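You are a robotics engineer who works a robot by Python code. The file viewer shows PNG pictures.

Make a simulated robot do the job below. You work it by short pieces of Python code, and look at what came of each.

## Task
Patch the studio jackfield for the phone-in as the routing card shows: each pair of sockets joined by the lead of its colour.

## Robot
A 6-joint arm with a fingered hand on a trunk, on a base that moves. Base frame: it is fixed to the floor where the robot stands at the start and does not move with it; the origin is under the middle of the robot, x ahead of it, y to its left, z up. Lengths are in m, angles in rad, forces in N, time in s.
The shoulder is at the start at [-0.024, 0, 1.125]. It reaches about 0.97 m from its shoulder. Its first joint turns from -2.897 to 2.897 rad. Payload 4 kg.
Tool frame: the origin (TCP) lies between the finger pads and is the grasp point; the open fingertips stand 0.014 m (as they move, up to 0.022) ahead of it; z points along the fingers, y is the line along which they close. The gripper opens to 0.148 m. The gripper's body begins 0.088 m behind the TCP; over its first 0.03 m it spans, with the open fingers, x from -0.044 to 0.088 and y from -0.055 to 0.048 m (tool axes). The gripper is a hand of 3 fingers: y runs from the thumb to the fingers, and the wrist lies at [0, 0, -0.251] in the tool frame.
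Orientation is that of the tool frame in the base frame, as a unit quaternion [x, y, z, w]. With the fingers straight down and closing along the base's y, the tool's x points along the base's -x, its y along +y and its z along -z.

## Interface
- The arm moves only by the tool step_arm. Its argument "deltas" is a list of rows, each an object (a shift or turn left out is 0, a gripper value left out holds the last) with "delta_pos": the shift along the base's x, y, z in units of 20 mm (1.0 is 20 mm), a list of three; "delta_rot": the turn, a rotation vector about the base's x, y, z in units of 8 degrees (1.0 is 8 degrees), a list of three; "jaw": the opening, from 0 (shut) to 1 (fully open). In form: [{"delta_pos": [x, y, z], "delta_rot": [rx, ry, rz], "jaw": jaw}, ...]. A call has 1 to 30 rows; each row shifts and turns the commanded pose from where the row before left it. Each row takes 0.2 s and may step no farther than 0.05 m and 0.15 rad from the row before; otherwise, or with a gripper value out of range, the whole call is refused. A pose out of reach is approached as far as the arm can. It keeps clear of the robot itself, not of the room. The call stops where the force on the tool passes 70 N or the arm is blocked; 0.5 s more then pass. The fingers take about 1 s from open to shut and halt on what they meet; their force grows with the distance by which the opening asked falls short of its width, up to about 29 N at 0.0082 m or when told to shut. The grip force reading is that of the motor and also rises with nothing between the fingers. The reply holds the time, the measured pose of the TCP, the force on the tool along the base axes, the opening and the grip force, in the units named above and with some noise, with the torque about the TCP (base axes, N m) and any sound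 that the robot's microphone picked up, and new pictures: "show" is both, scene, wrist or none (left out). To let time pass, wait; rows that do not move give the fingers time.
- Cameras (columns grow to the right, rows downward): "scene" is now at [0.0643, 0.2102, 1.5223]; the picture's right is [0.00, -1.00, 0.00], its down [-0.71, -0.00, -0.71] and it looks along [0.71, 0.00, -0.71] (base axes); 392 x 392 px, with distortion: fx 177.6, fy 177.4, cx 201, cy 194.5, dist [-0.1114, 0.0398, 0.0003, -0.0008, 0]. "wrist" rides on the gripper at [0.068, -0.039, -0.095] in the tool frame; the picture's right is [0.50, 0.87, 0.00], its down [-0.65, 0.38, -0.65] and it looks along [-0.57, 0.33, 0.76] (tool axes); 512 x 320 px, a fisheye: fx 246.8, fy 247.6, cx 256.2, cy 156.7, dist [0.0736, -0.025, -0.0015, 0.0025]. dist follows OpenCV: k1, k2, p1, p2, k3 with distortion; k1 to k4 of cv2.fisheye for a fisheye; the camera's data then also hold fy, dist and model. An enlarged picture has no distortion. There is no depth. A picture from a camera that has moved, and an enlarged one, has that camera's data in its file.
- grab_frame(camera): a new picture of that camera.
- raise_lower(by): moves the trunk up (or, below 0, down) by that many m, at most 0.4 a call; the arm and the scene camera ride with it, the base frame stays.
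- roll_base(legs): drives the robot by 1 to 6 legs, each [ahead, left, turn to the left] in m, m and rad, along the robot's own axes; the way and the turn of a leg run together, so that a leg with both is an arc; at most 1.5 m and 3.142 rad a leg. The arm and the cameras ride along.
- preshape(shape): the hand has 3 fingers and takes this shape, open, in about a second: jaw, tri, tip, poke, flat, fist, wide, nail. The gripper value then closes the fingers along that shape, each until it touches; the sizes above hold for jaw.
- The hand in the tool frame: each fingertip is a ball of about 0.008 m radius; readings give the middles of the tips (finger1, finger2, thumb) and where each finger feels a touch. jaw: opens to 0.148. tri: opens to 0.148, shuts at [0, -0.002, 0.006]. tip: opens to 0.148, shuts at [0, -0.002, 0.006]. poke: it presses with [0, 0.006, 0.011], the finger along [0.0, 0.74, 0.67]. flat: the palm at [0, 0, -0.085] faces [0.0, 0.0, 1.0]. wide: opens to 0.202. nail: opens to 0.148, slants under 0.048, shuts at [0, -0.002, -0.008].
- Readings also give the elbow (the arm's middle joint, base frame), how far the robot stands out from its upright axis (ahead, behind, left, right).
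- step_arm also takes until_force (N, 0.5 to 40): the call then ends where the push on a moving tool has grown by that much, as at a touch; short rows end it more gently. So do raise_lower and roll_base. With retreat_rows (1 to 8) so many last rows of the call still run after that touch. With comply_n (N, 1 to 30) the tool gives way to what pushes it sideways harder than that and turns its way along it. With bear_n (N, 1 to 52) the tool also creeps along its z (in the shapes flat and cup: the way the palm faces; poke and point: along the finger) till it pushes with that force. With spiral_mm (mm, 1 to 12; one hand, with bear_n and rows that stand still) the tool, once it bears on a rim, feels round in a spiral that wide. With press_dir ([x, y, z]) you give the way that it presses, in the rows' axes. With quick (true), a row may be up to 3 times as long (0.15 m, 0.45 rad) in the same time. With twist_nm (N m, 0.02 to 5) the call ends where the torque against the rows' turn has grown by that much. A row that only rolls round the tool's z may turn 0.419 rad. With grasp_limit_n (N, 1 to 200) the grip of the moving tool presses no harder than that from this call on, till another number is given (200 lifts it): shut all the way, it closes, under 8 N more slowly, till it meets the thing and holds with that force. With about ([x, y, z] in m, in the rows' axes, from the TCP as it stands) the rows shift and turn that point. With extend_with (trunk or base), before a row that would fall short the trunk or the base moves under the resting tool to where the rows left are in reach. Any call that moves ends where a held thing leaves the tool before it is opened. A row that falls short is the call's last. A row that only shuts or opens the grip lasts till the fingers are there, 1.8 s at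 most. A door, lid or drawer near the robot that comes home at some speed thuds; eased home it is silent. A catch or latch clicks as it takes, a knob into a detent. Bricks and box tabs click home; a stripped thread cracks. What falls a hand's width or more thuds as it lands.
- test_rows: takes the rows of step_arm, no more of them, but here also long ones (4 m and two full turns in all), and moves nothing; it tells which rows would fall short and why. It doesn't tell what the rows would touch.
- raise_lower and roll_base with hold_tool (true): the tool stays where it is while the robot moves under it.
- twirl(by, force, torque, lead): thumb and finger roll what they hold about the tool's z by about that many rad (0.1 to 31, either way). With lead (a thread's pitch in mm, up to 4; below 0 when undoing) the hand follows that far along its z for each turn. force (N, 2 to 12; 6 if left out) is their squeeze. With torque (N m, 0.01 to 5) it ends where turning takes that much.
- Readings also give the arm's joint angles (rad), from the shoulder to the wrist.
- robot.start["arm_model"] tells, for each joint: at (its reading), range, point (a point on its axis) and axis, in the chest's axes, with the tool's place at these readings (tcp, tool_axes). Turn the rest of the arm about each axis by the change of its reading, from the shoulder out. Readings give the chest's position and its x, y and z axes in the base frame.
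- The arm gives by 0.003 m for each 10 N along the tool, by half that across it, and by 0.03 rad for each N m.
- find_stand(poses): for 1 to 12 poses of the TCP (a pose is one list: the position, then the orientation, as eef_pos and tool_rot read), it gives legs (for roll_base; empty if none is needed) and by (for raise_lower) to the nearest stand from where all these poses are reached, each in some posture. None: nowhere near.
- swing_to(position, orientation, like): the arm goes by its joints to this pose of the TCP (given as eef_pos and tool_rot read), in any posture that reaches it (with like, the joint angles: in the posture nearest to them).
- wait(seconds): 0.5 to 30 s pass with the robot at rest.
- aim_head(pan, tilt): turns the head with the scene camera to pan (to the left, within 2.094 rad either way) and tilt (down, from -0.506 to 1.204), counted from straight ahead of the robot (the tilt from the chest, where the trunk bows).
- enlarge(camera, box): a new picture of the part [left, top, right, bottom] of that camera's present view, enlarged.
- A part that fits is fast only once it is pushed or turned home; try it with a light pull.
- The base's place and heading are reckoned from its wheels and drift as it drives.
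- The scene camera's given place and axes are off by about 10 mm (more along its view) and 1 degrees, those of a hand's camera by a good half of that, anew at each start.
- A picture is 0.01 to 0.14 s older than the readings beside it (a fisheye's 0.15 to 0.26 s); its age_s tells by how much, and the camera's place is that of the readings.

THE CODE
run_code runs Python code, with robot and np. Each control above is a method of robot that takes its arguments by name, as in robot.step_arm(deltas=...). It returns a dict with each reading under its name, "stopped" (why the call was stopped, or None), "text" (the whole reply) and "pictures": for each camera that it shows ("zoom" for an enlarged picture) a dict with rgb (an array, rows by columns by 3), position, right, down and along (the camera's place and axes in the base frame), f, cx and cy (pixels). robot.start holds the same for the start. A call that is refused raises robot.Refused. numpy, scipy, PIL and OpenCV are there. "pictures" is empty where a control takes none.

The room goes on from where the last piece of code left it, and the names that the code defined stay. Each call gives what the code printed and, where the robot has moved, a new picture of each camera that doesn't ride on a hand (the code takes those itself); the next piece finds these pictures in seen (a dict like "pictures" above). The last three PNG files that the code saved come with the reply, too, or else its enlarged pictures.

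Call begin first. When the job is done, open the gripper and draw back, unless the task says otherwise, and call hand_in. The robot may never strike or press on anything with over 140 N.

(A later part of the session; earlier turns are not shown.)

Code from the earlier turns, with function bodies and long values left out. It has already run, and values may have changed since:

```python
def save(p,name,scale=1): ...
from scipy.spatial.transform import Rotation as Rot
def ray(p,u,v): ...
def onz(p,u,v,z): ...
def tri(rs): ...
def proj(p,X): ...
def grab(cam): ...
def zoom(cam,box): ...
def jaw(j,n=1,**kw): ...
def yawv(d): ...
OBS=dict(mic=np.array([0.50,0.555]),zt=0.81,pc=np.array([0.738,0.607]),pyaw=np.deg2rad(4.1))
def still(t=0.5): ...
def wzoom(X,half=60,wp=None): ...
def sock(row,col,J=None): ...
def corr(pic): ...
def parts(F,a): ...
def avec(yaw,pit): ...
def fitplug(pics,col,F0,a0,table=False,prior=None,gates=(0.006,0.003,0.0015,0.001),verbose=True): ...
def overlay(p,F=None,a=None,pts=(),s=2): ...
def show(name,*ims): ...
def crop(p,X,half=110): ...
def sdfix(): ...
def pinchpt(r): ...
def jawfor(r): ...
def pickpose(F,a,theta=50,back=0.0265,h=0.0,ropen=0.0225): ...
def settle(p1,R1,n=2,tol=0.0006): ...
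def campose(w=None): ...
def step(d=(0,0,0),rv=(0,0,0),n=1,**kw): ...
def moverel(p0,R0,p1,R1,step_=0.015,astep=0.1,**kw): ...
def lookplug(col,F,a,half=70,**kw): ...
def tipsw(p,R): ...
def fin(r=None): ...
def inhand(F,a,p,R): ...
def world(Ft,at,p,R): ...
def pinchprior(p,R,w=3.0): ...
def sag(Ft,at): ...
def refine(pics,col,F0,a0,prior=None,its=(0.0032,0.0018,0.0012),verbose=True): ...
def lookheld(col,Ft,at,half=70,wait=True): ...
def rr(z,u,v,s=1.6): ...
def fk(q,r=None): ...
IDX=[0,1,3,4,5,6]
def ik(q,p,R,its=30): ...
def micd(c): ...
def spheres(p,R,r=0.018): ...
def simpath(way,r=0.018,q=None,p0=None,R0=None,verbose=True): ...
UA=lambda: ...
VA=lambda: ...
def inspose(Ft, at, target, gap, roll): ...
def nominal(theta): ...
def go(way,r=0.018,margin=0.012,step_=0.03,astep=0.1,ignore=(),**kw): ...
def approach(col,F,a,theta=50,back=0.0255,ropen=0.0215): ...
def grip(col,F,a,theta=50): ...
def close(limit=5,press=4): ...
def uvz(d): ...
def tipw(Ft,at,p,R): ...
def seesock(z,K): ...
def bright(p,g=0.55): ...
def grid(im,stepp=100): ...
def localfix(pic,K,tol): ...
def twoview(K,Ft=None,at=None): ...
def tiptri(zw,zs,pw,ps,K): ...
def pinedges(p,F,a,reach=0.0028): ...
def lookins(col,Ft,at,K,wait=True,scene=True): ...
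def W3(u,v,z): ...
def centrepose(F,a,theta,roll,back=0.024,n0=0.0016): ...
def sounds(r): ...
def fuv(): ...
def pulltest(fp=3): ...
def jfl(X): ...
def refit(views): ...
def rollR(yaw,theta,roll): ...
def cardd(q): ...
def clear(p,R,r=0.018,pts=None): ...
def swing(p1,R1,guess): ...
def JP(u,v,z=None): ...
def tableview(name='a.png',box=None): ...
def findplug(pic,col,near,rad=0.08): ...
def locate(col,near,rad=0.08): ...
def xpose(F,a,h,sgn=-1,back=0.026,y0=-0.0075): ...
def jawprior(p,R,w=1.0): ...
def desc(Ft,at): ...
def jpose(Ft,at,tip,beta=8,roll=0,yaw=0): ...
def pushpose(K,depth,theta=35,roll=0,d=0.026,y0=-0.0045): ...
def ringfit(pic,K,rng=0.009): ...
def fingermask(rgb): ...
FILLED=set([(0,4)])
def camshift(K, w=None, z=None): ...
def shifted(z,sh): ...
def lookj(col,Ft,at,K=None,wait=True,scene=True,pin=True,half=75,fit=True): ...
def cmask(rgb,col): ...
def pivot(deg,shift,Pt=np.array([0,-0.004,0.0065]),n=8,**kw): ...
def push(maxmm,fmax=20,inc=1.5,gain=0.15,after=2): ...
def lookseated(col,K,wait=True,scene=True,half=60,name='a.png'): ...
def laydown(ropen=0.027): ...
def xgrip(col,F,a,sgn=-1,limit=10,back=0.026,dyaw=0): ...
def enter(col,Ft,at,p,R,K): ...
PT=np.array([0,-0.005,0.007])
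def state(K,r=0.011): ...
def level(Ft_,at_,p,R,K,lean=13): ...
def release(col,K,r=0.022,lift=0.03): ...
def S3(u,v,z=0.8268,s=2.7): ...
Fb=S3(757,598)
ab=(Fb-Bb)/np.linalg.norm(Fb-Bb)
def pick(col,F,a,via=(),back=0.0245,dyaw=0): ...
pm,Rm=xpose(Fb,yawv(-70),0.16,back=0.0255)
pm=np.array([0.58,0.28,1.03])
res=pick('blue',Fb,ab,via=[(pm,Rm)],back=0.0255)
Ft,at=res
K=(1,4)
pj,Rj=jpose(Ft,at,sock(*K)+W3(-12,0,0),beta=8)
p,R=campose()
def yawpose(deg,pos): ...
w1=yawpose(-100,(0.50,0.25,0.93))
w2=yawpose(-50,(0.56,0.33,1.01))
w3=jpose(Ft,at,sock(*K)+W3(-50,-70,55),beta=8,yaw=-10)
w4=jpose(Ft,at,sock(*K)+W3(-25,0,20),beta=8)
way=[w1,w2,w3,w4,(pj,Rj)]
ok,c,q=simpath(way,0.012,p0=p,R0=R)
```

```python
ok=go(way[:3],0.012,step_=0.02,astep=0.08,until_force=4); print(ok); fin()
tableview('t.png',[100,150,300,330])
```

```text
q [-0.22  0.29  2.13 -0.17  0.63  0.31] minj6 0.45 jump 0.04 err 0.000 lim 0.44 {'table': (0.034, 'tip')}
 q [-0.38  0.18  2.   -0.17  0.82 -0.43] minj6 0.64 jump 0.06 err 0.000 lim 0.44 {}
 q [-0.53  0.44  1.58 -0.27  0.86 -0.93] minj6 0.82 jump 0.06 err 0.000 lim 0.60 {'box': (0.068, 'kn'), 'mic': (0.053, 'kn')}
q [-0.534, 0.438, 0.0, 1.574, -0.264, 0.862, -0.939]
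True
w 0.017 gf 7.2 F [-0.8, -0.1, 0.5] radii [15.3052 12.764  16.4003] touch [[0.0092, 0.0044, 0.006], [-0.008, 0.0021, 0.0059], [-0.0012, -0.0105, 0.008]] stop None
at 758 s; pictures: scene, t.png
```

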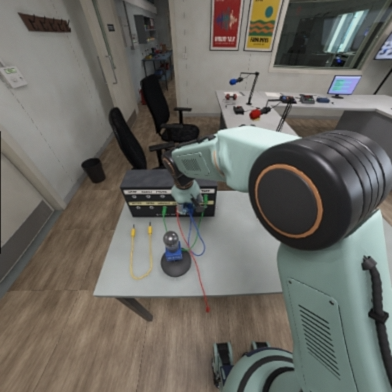

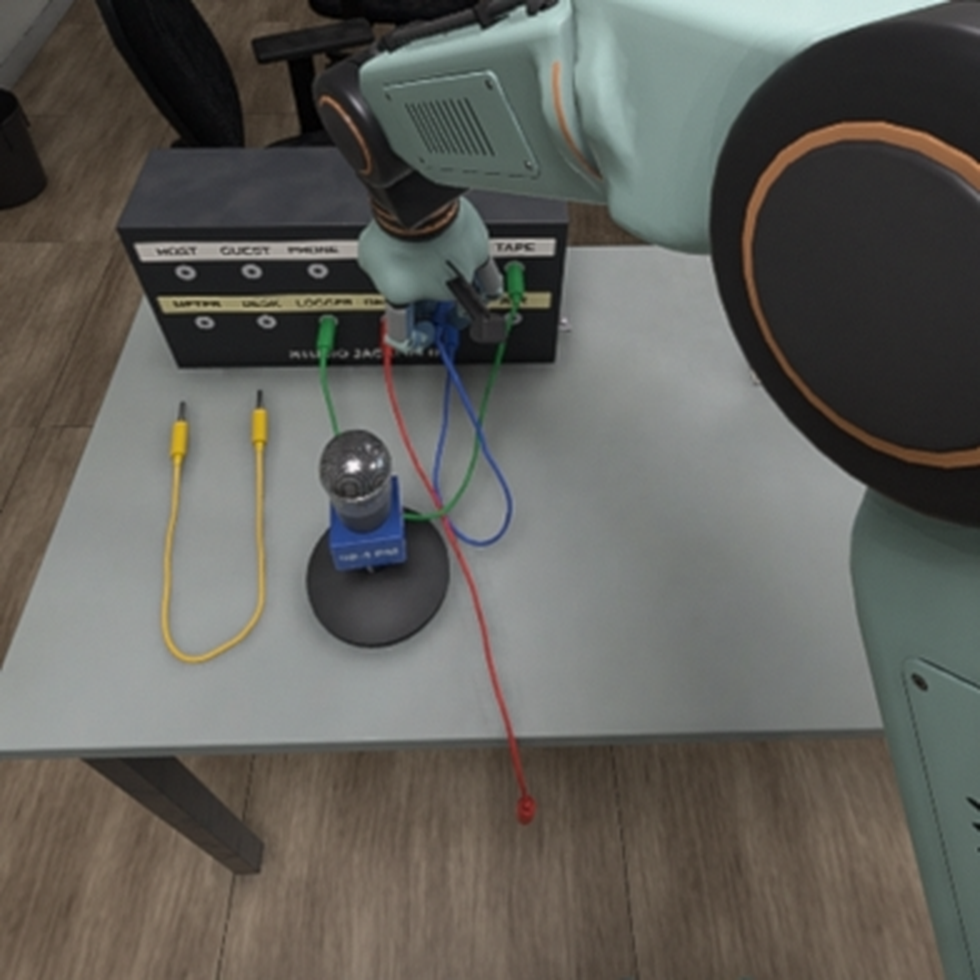

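```python
ok=go(way[3:],0.012,step_=0.012,astep=0.06,until_force=4); print(ok); fin()
Ft,at,z,p,R=lookj('blue',Ft,at,K)
```

```text
q [-0.59  0.6   1.41 -0.25  0.85 -1.07] minj6 0.85 jump 0.06 err 0.000 lim 1.04 {'box': (0.042, 'kn'), 'mic': (0.056, 'kn')}
 q [-0.57  0.65  1.37 -0.25  0.84 -1.08] minj6 0.84 jump 0.03 err 0.000 lim 1.16 {'box': (0.029, 'kn'), 'mic': (0.063, 'cam')}
q [-0.579, 0.656, 0.0, 1.354, -0.251, 0.855, -1.072]
True
w 0.017 gf 7.0 F [0.3, -0.9, -0.6] radii [15.3052 12.764  16.4003] touch [[0.009, 0.0051, 0.0066], [-0.0091, 0.0027, 0.0054], [-0.0014, -0.011, 0.0074]] stop None
cam shift [ 0.5  0.4 -0.3] [((1, 4), 3870), ((1, 5), 3390), ((1, 2), 4252)] [0.1 0.1 0.1]
refined F [0.6914 0.5627 0.9681] yaw 3.3 pitch 5.8 [(156, 0.11), (65, 0.16)]
in hand F [-26.2  -9.7  10.9] theta 6.4 yawdev -11.9 d 25.9
TIP-sock uvz [-9.9  2.  -1.8] front [-39.3   2.1  -4.8] axis [ 0.9949 -0.0035  0.1012]
at 763 s; pictures: scene, a.png
```

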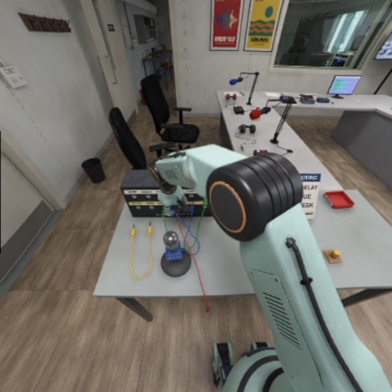

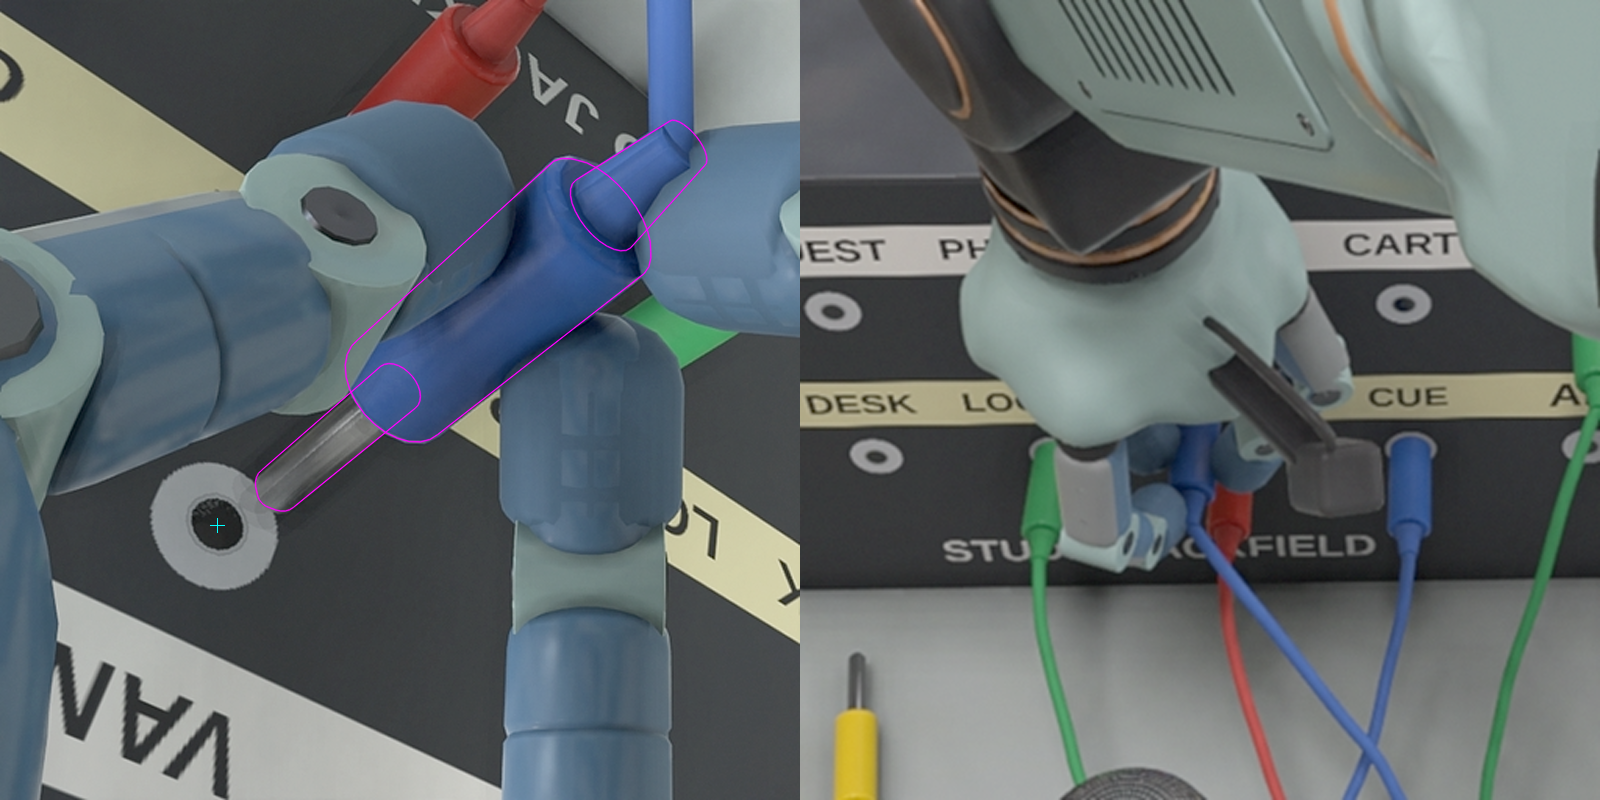

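```python
Ft_,at_,p,R=enter('blue',Ft,at,p,R,K)
state(K)
```

```text
cam shift [ 0.7 -0.2  0.5] [((1, 4), 3381), ((1, 5), 2971), ((1, 2), 4277)] [0.2 0.3 0.2]
in hand F [-26.2  -9.7  10.9] theta 6.4 yawdev -11.9 d 25.9
TIP-sock uvz [-5.8 -1.1  0.9] front [-35.1  -0.9  -2.1] axis [ 0.9948 -0.0044  0.1022]
w 0.017 gf 6.8 F [0.3, 0.5, -0.3] radii [14.8054 11.7801 16.4003] touch [[0.0088, 0.0053, 0.0046], [-0.0079, 0.0025, 0.0058], [-0.0011, -0.011, 0.007]] stop None
cam shift [ 0.7  0.5 -0.2] [((1, 4), 2516), ((1, 5), 3633), ((1, 2), 4286)] [0.1 0.2 0.1]
in hand F [-26.1 -10.5  11.4] theta 7.9 yawdev -13.1 d 25.8
TIP-sock uvz [ 6.9 -0.1  0.3] front [-22.5   0.7  -2. ] axis [ 0.9966 -0.0264  0.0776]
[-0.7 -0.3 -0.1]
pinch [-50.2   0.2  -3.1] lean 12.2 {'box': (0.011, 'kn'), 'mic': (0.077, 'cam')} j6 0.892 F [-0.7 -0.3 -0.1]
at 769 s; pictures: scene, a.png
```

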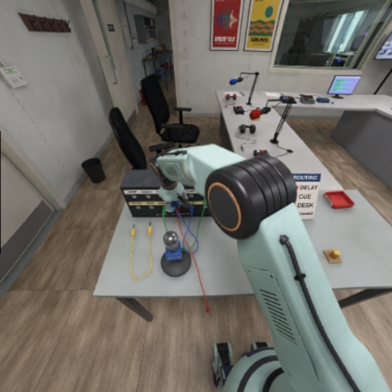

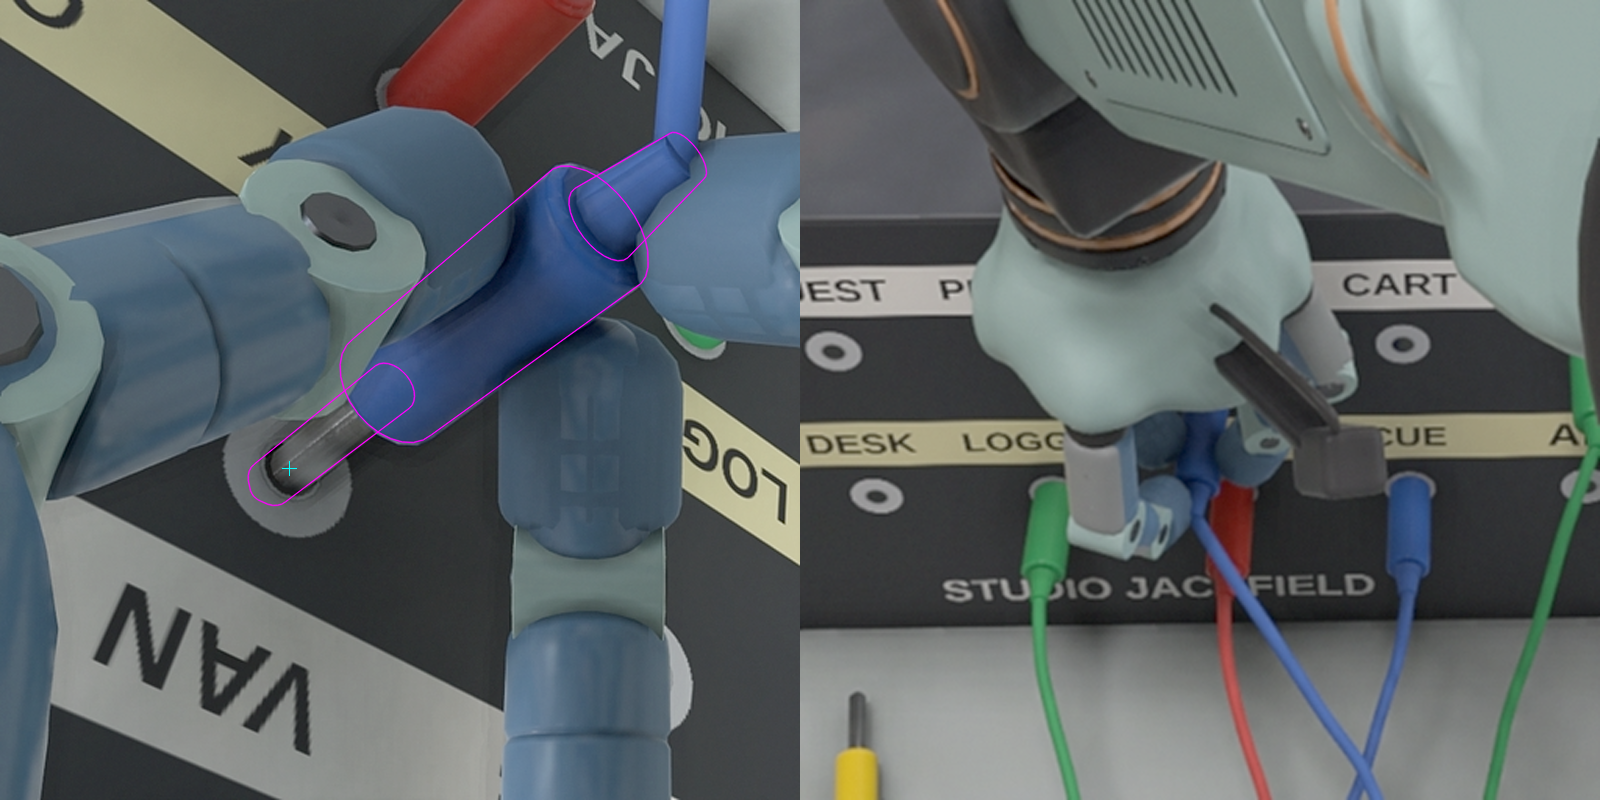

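```python
level(Ft_,at_,p,R,K)
jaw(0.0,3,grasp_limit_n=14)
push(6,fmax=12); state(K)
step(W3(-1,0,0)); pivot(9,W3(0,0,0),PT,until_force=6); still(); fin(); state(K)
Ft_,at_,z,p,R=lookj('blue',Ft_,at_,K,pin=False,fit=False)
```

```text
pinch off [-50.4   1.4  -4.2]
w 0.0135 gf 9.4 F [-3.15, -0.3, 0.09] radii [12.8062  9.4763 16.1028] touch [[0.007, 0.0054, 0.0056], [-0.0056, 0.002, 0.0089], [-0.001, -0.0108, 0.0065]] stop None
pinch [-48.5   0.6   0.4] lean 25.2 {'box': (0.021, 'kn'), 'mic': (0.056, 'cam')} j6 0.614 F [-3.2 -0.1  0.1]
1.5 [-7.   0.4  0.4] gf 14.5 w 0.013 [] 
3.0 [-7.2 -0.5  0.2] gf 14.1 w 0.013 [] 
4.5 [-9.9 -0.4  0.5] gf 14.4 w 0.013 [] 
6.0 [-5.6  0.4  0.9] gf 14.0 w 0.0128 [] 
pinch [-43.5   0.1   1.1] lean 25.2 {'box': (0.016, 'kn'), 'mic': (0.061, 'cam')} j6 0.62 F [-5.6  0.4  0.9]
w 0.0128 gf 13.9 F [-5.29, -1.52, 1.42] radii [13.5473  8.6833 15.2   ] touch [[0.006, 0.0064, 0.0064], [-0.0028, 0.0036, 0.0092], [-0.0008, -0.011, 0.0073]] stop None
pinch [-44.   -0.3   0.5] lean 34.0 {'box': (0.024, 'kn'), 'mic': (0.047, 'cam')} j6 0.499 F [-5.4 -1.2  1.4]
cam shift [ 0.1 -0.  -0.3] [((1, 5), 4263), ((1, 2), 4213)] [0.3 0.3]
in hand F [-26.1 -10.5  11.4] theta 7.9 yawdev -13.1 d 25.8
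TIP-sock uvz [ 7.1 -0.9 24.5] front [-19.3  -0.2  11.4] axis [ 0.8965 -0.0209  0.4425]
at 781 s; pictures: scene, a.png
```

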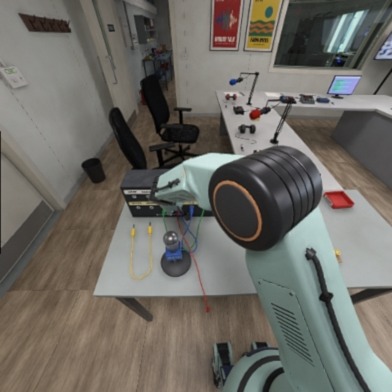

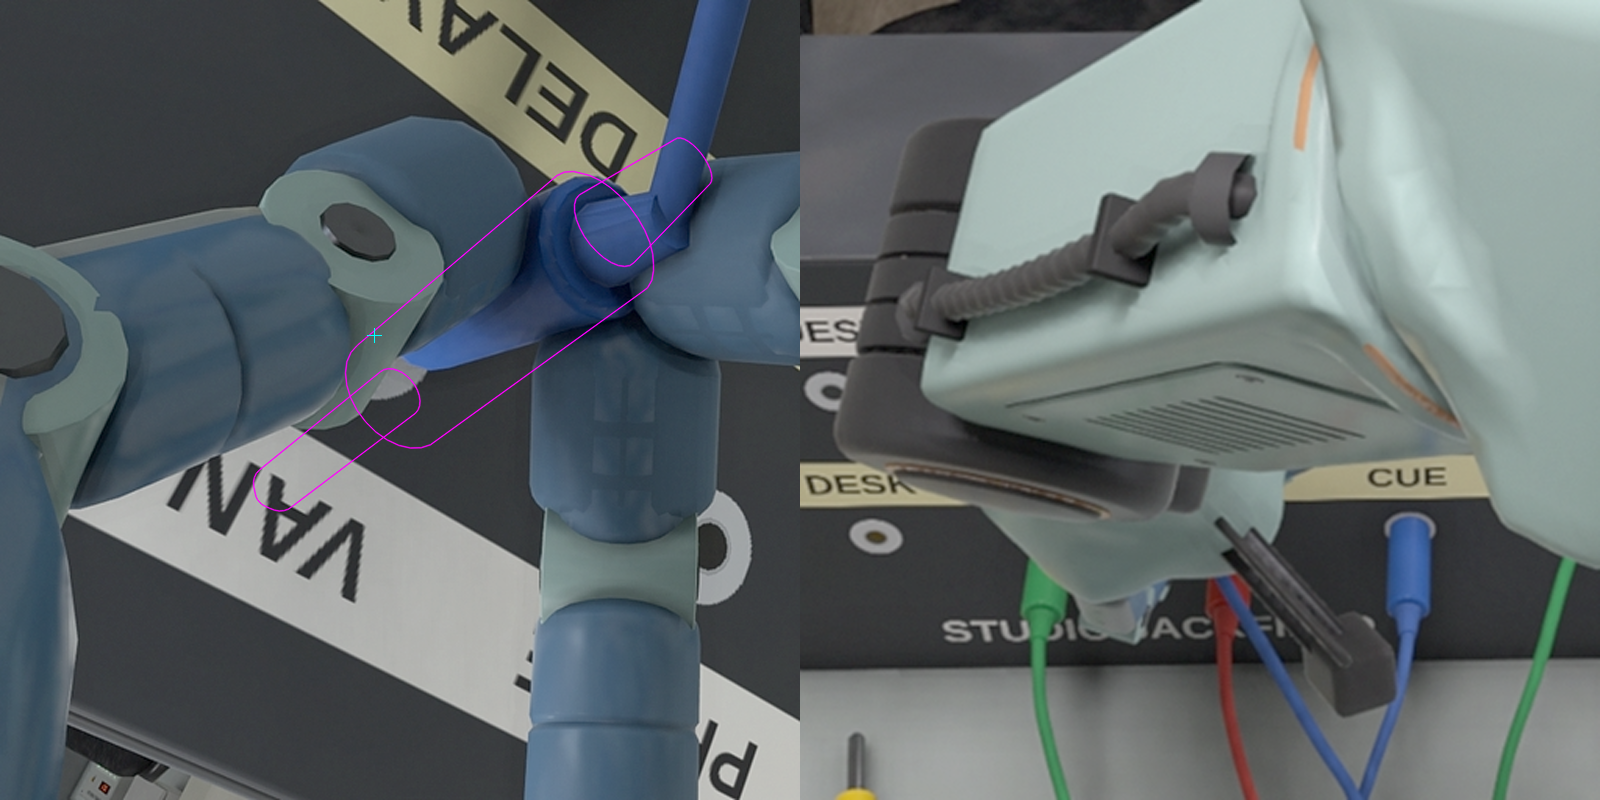

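```python
jaw(0.0,3,grasp_limit_n=18)
sn=push(21,fmax=17); state(K); fin()
Ft_,at_,z,p,R=lookj('blue',Ft_,at_,K,pin=False,fit=False)
```

```text
1.5 [-7.  -0.8  1.4] gf 17.9 w 0.0129 [] 
3.0 [-7.4 -1.   1.4] gf 18.3 w 0.0128 [] 
4.5 [-9.5  0.6  1.6] gf 17.9 w 0.0124 [] 
6.0 [-14.8  -1.    1.8] gf 17.9 w 0.013 [] 
7.5 [-13.9  -0.3   1.3] gf 17.9 w 0.0131 [] 
9.0 [-11.7  -0.7   0.5] gf 17.6 w 0.013 [] 
10.5 [-12.3  -0.5   2. ] gf 17.8 w 0.013 [] 
12.0 [-11.6   0.9   0.7] gf 17.9 w 0.013 [] 
13.5 [-11.7   1.5   1. ] gf 18.0 w 0.013 [] 
15.0 [-10.5   0.3  -0.5] gf 17.5 w 0.013 [] 
16.5 [-10.5   0.   -0.4] gf 17.8 w 0.0129 ['heard: snap'] 
18.0 [-14.9  -0.2  -1. ] gf 17.9 w 0.0129 [] 
19.5 [-17.3   1.    0.5] gf 18.1 w 0.0133 [] 
pinch [-29.3  -0.2   1.5] lean 33.9 {'box': (0.01, 'kn'), 'mic': (0.06, 'cam')} j6 0.508 F [-17.3   1.    0.5]
w 0.0133 gf 18.1 F [-17.35, -0.07, 0.46] radii [13.4618  8.9894 15.2   ] touch [[0.0072, 0.0052, 0.006], [-0.0017, 0.0031, 0.0093], [-0.0003, -0.0111, 0.0069]] stop None
cam shift [ 0.3 -0.3  0.9] [((1, 5), 4116), ((1, 3), 4228), ((1, 2), 4233)] [0.  0.2 0.2]
in hand F [-26.1 -10.5  11.4] theta 7.9 yawdev -13.1 d 25.8
TIP-sock uvz [22.  -1.  26.5] front [-4.4 -0.4 13.5] axis [ 0.8975 -0.0187  0.4407]
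at 798 s; pictures: scene, a.png
```

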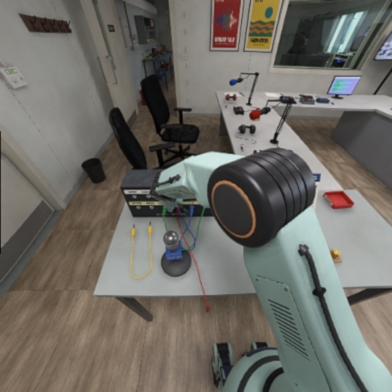

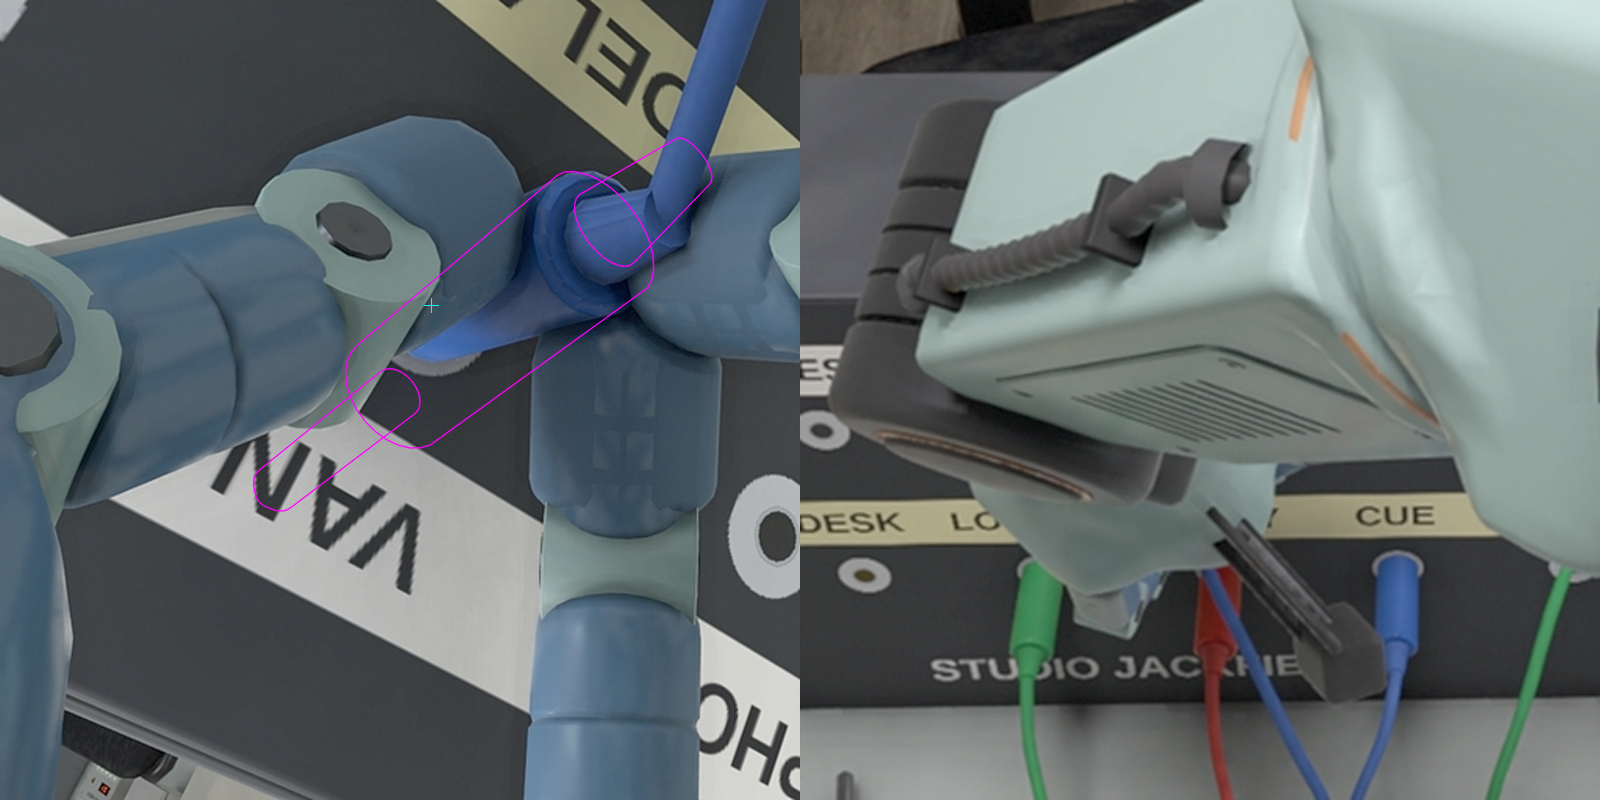

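```python
out=release('blue',K); print(FILLED)
```

```text
pull [-13.5   0.3  -0.8] []
pull [-8.4 -0.5  1.6] []
pull [-7.8 -0.4  1.4] []
pull [-1.3  1.8  1.7] []
pull [2.4 1.6 2.7] []
w 0.0278 gf 0.1 F [0.16, 0.74, 0.81] radii [21.4084 21.3909 21.9082] touch None stop None
 q [-0.64  0.53  1.61 -0.86  0.54 -0.51] minj6 0.52 jump 0.03 err 0.000 lim 0.96 {'box': (0.013, 'mid'), 'mic': (0.06, 'cam')}
 q [-0.58  0.6   1.31 -0.27  0.91 -1.09] minj6 0.60 jump 0.17 err 0.000 lim 1.01 {'box': (0.018, 'mid'), 'mic': (0.069, 'cam')}
q [-0.579, 0.597, 0.0, 1.314, -0.267, 0.911, -1.082]
cam shift [ 1.5  0.5 -0.4] [((1, 5), 4114), ((1, 3), 3496), ((1, 2), 4386)] [0.1 0.2 0.1]
front [-0.5  0.1  0. ] depth 29.0 (scan 29.4) axis [0.9998 0.0151 0.0088]
{(0, 4), (0, 3), (1, 4), (0, 5), (1, 6)}
at 810 s; pictures: scene, a.png
```

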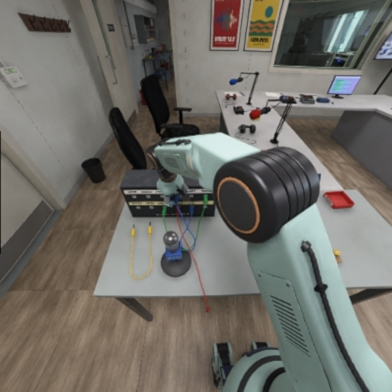

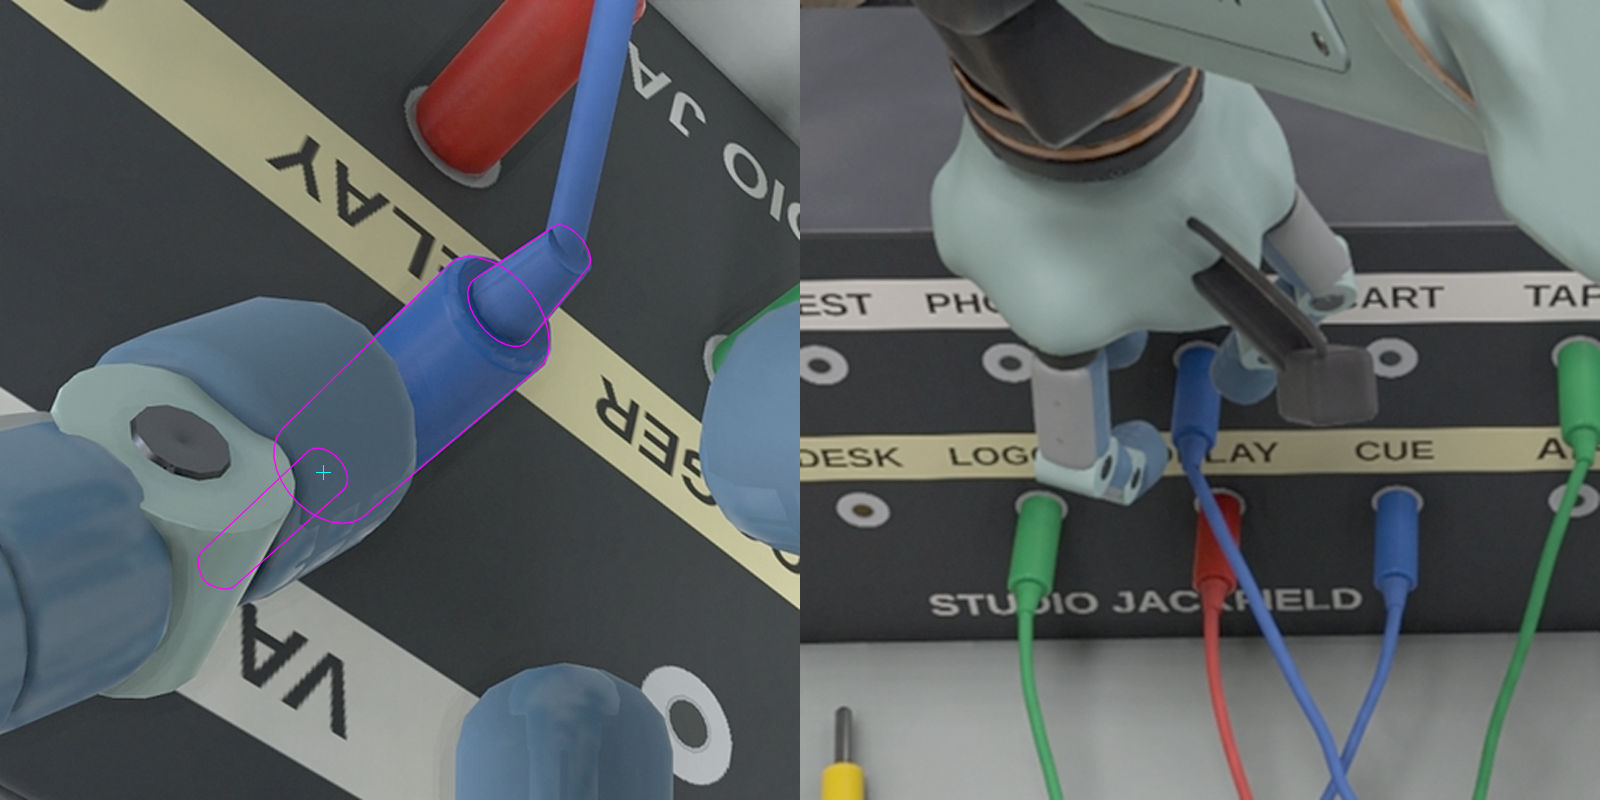

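```python
p,R=campose()
ok=go([(p+W3(-25,0,55),R),(JP(-0.09,-0.30,1.10),R)],0.022,until_force=6)
print(ok)
z=tableview('t.png',[140,190,270,330])
```

```text
q [-0.61  0.49  1.34 -0.27  1.   -1.07] minj6 0.94 jump 0.04 err 0.000 lim 1.01 {'box': (0.041, 'tip')}
 q [-0.1   0.2   1.72 -0.05  0.84 -1.66] minj6 0.84 jump 0.06 err 0.000 lim 0.85 {'box': (0.072, 'tip')}
q [-0.108, 0.199, 0.0, 1.712, -0.052, 0.838, -1.656]
True
at 824 s; pictures: scene, t.png
```

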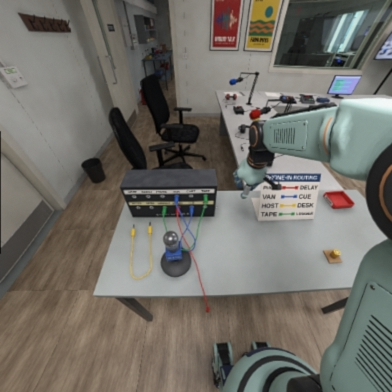

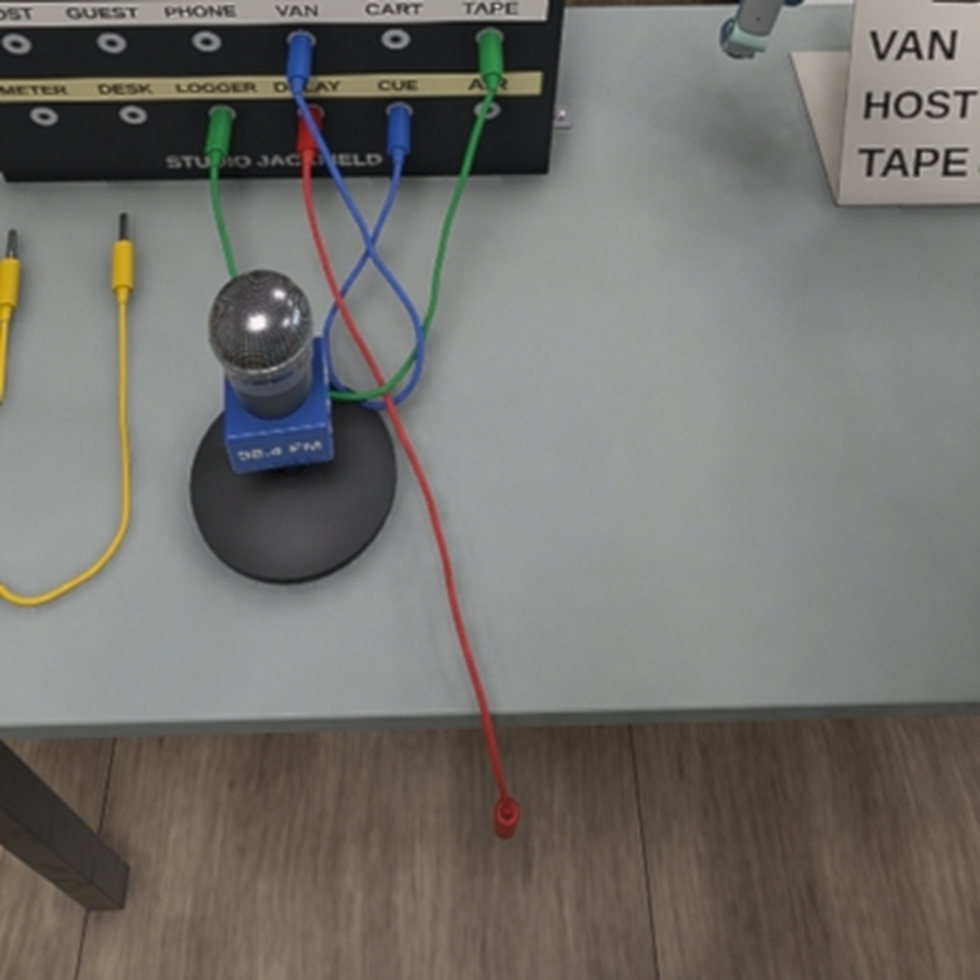

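```python
def up(deg): return xpose(np.zeros(3),yawv(deg),0)[1]
way=[(np.array([0.55,0.28,1.08]),up(-70)),(np.array([0.42,0.33,1.02]),up(-130)),(np.array([0.345,0.42,0.93]),up(-160))]
ok=go(way,0.022,until_force=6); print(ok)
still(); wA=grab('wrist'); save(wA,'w.png',2)
```

```text
 q [-0.1   0.1   1.89 -0.02  1.02 -0.19] minj6 0.84 jump 0.07 err 0.000 lim 0.68 {}
 q [-0.33 -0.07  2.33 -0.06  0.76  1.12] minj6 0.76 jump 0.08 err 0.000 lim 0.24 {}
 q [-0.69  0.14  2.47 -0.2   0.44  2.14] minj6 0.44 jump 0.14 err 0.000 lim 0.10 {'mic': (0.067, 'cam')}
q [-0.693, 0.136, 0.0, 2.459, -0.195, 0.456, 2.129]
True
at 842 s; pictures: scene, w.png
```

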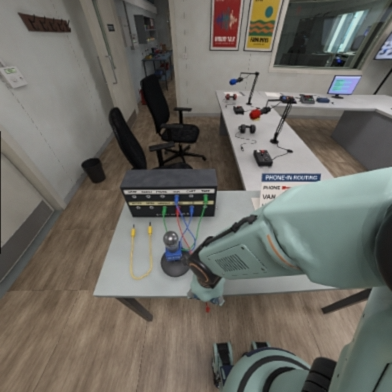

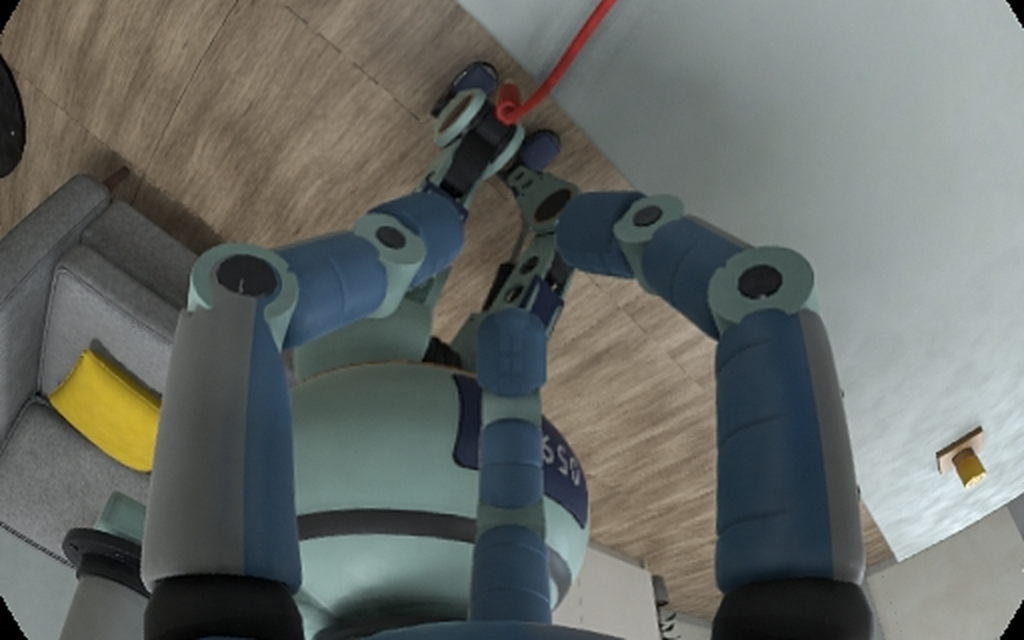

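```python
zA=corr(zoom('wrist',[215,0,335,120]))
ok=go([(np.array([0.345,0.475,0.90]),up(-160))],0.022,until_force=4,step_=0.012); print(ok)
still(); wB=grab('wrist'); zB=corr(wzoom(np.array([0.34,0.46,0.81]),70,wB))
show('a.png',overlay(zA,s=1.6),overlay(zB,s=1.6))
print(zA['rgb'].shape,zB['rgb'].shape)
```

```text
q [-0.81  0.3   2.36 -0.25  0.4   2.3 ] minj6 0.40 jump 0.07 err 0.000 lim 0.14 {'table': (0.066, 'tip'), 'mic': (0.045, 'cam')}
q [-0.801, 0.295, 0.0, 2.361, -0.244, 0.408, 2.293]
True
(512, 512, 3) (512, 512, 3)
at 846 s; pictures: scene, a.png
```

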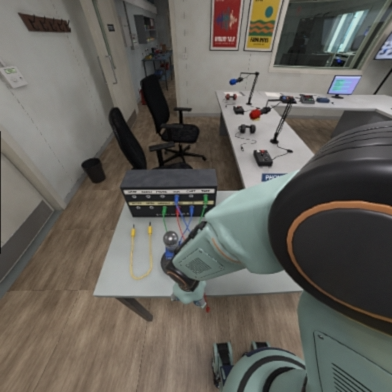

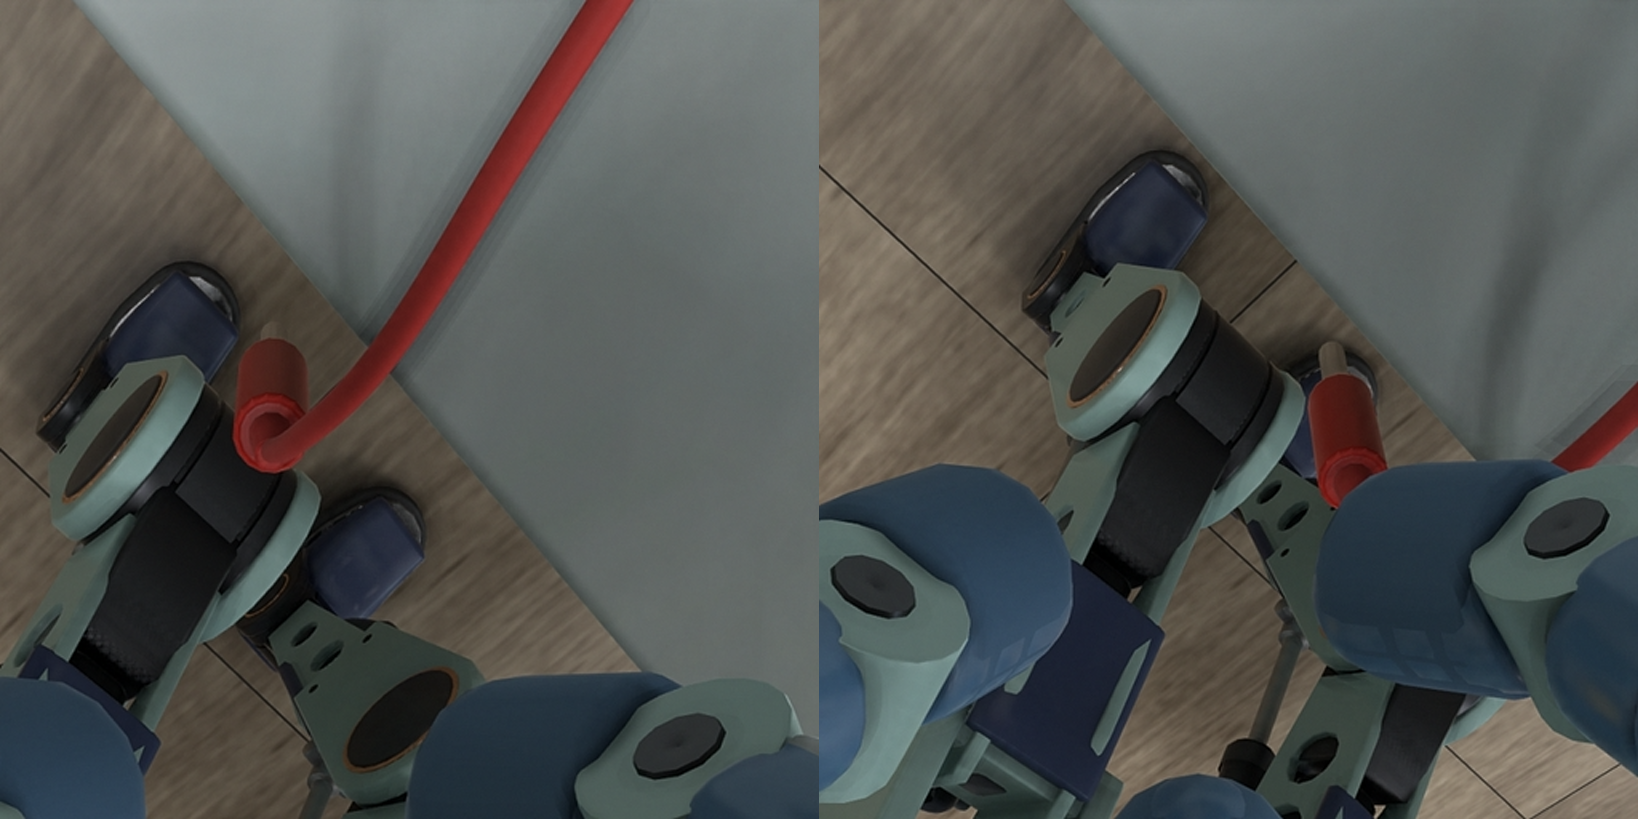

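```python
s=1.6
for a_,b_ in [((272,360),(1340-819,392)),((272,432),(1352-819,478))]:
    print(tri([ray(zA,a_[0]/s,a_[1]/s),ray(zB,b_[0]/s,b_[1]/s)]))
print('edge cross',onz(zA,382/s,358/s,0.8215),'edge',onz(zA,75/s,0,0.8195),onz(zA,640/s,670/s,0.8195))
# cable plane from A, intersect with B rays
cA=[(607,0),(540,105),(480,205),(425,295),(382,358),(335,410),(290,445)]
def on_curve(rB,zA,cA):
    best=None
    for (u0,v0),(u1,v1) in zip(cA[:-1],cA[1:]):
        for t in np.linspace(0,1,21):
            X,e=tri([ray(zA,(u0+(u1-u0)*t)/s,(v0+(v1-v0)*t)/s),rB])
            if best is None or e[0]<best[1]: best=(X,e[0],u0+(u1-u0)*t)
    return best
for b_ in [(1630-819,408),(1575-819,460)]:
    print(on_curve(ray(zB,b_[0]/s,b_[1]/s),zA,cA))
for c in cA: print(c,onz(zA,c[0]/s,c[1]/s,0.8215),onz(zA,c[0]/s,c[1]/s,0.84))
save(wB,'w.png',2)
```

```text
(array([0.3395, 0.4165, 0.7222]), [0.00041098829403248276, 0.00041098829403262235])
(array([0.3372, 0.4136, 0.7553]), [0.0005134449407404818, 0.0005134449407404612])
edge cross [0.37   0.4275 0.8215] edge [0.3659 0.4833 0.8195] [0.3731 0.3621 0.8195]
(array([0.3899, 0.4367, 0.8353]), 2.9407070774016647e-05, np.float64(471.75))
(array([0.3802, 0.4325, 0.8315]), 7.006366294193384e-05, np.float64(425.0))
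(607, 0) [0.4152 0.4421 0.8215] [0.4135 0.4456 0.84  ]
(540, 105) [0.4032 0.4384 0.8215] [0.4026 0.4421 0.84  ]
(480, 205) [0.3911 0.4341 0.8215] [0.3916 0.4383 0.84  ]
(425, 295) [0.3793 0.4301 0.8215] [0.3808 0.4346 0.84  ]
(382, 358) [0.37   0.4275 0.8215] [0.3724 0.4322 0.84  ]
(335, 410) [0.3607 0.4263 0.8215] [0.3639 0.4311 0.84  ]
(290, 445) [0.3527 0.4267 0.8215] [0.3566 0.4315 0.84  ]
at 846 s; pictures: w.png
```

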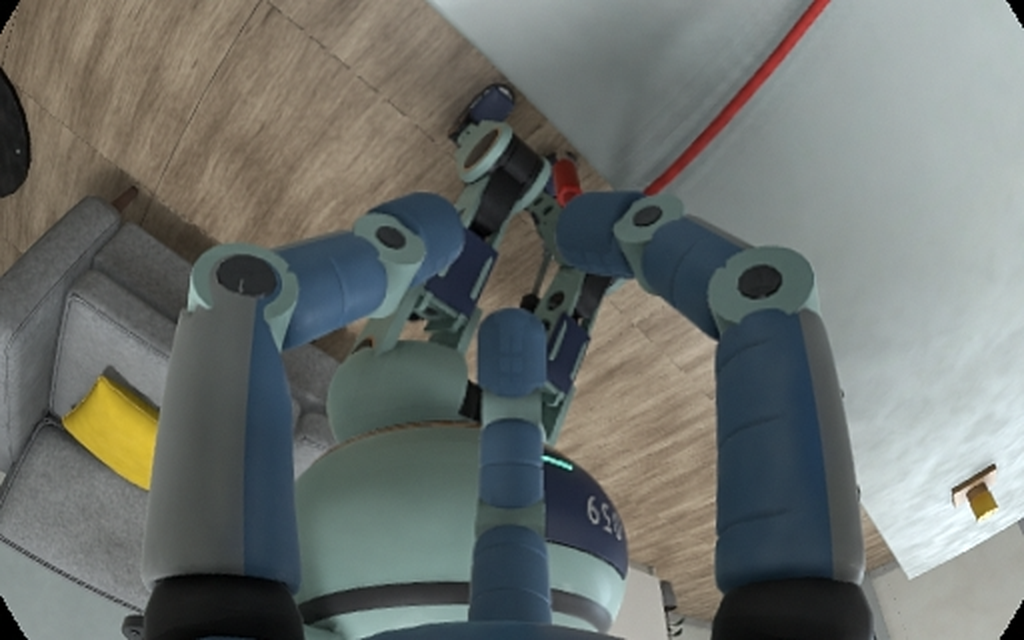

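```python
Xc=np.array([0.388,0.4358,0.834]); Rc_=up(-158)
pg=Xc-Rc_.apply([0,-0.002,0]); pg[2]=OBS['zt']+0.014+0.002
ok=go([(pg+[0,0,0.045],Rc_)],0.022,until_force=3,step_=0.012)
still(); w=grab('wrist'); z=corr(wzoom(Xc,70,w))
print(proj(z,np.array([Xc,[0.3802,0.4325,0.8315],[0.40,0.441,0.836]]))*1.6)
save(z,'w.png',1.6)
print(simpath([(pg,Rc_)],0.022))
```

```text
q [-0.63  0.35  2.35 -0.23  0.35  2.07] minj6 0.35 jump 0.08 err 0.000 lim 0.20 {'table': (0.046, 'tip'), 'mic': (0.021, 'cam')}
q [-0.62, 0.347, 0.0, 2.346, -0.215, 0.354, 2.056]
[[406.242  414.6996]
 [374.5945 459.2893]
 [459.7746 329.9925]]
 q [-0.62  0.48  2.34 -0.35  0.23  2.19] minj6 0.23 jump 0.08 err 0.000 lim 0.22 {'table': (0.001, 'tip'), 'mic': (0.008, 'cam')}
(np.True_, {'table': (0.001, 'tip'), 'box': (0.268, 'cam'), 'mic': (0.008, 'cam'), 'card': (0.365, 'kn'), 'cap': (0.525, 'kn')}, array([-0.617 ,  0.4762,  0.    ,  2.3446, -0.3485,  0.2257,  2.1879]))
at 849 s; pictures: scene, w.png
```

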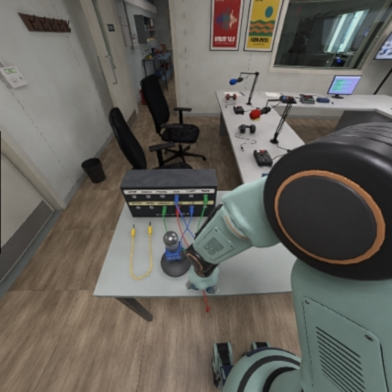

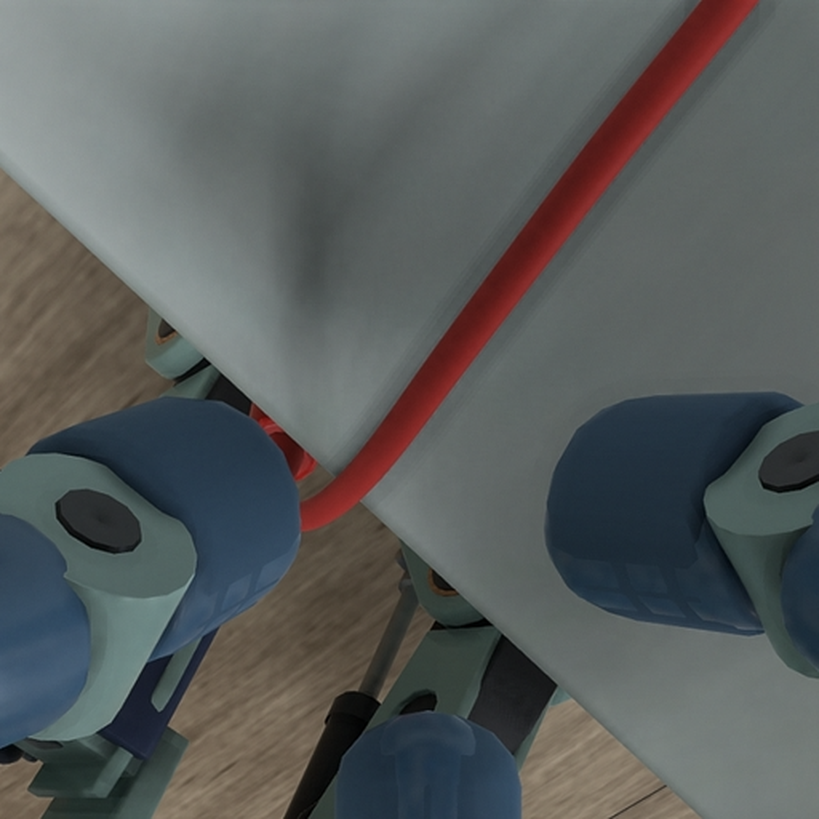

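```python
jaw(jawfor(0.026),2)
Xc=np.array([0.383,0.4337,0.833]); Rc_=up(-147)
pg=Xc-Rc_.apply([0,-0.007,0]); pg[2]=OBS['zt']+0.014+0.002
ok=go([(pg+[0,0,0.04],Rc_),(pg+[0,0,0.001],Rc_)],0.026,until_force=2.5,step_=0.008,ignore=('table',))
fin()
still(); w=grab('wrist'); z=corr(wzoom(Xc,90,w)); save(z,'w.png',1.6); print(campose()[0],pg)
```

```text
q [-0.62  0.35  2.37 -0.24  0.32  1.88] minj6 0.32 jump 0.06 err 0.000 lim 0.20 {'table': (0.041, 'tip'), 'mic': (0.024, 'cam')}
 q [-0.61  0.47  2.36 -0.36  0.22  1.99] minj6 0.22 jump 0.07 err 0.000 lim 0.20 {'table': (0.002, 'tip'), 'mic': (0.019, 'cam')}
q [-0.609, 0.466, 0.0, 2.354, -0.354, 0.225, 1.991]
w 0.0352 gf 0.0 F [0.0, 1.1, 0.9] radii [25.7624 26.7884 26.9151] touch None stop None
[0.3882 0.4292 0.8375] [0.3868 0.4278 0.8355]
at 853 s; pictures: scene, w.png
```

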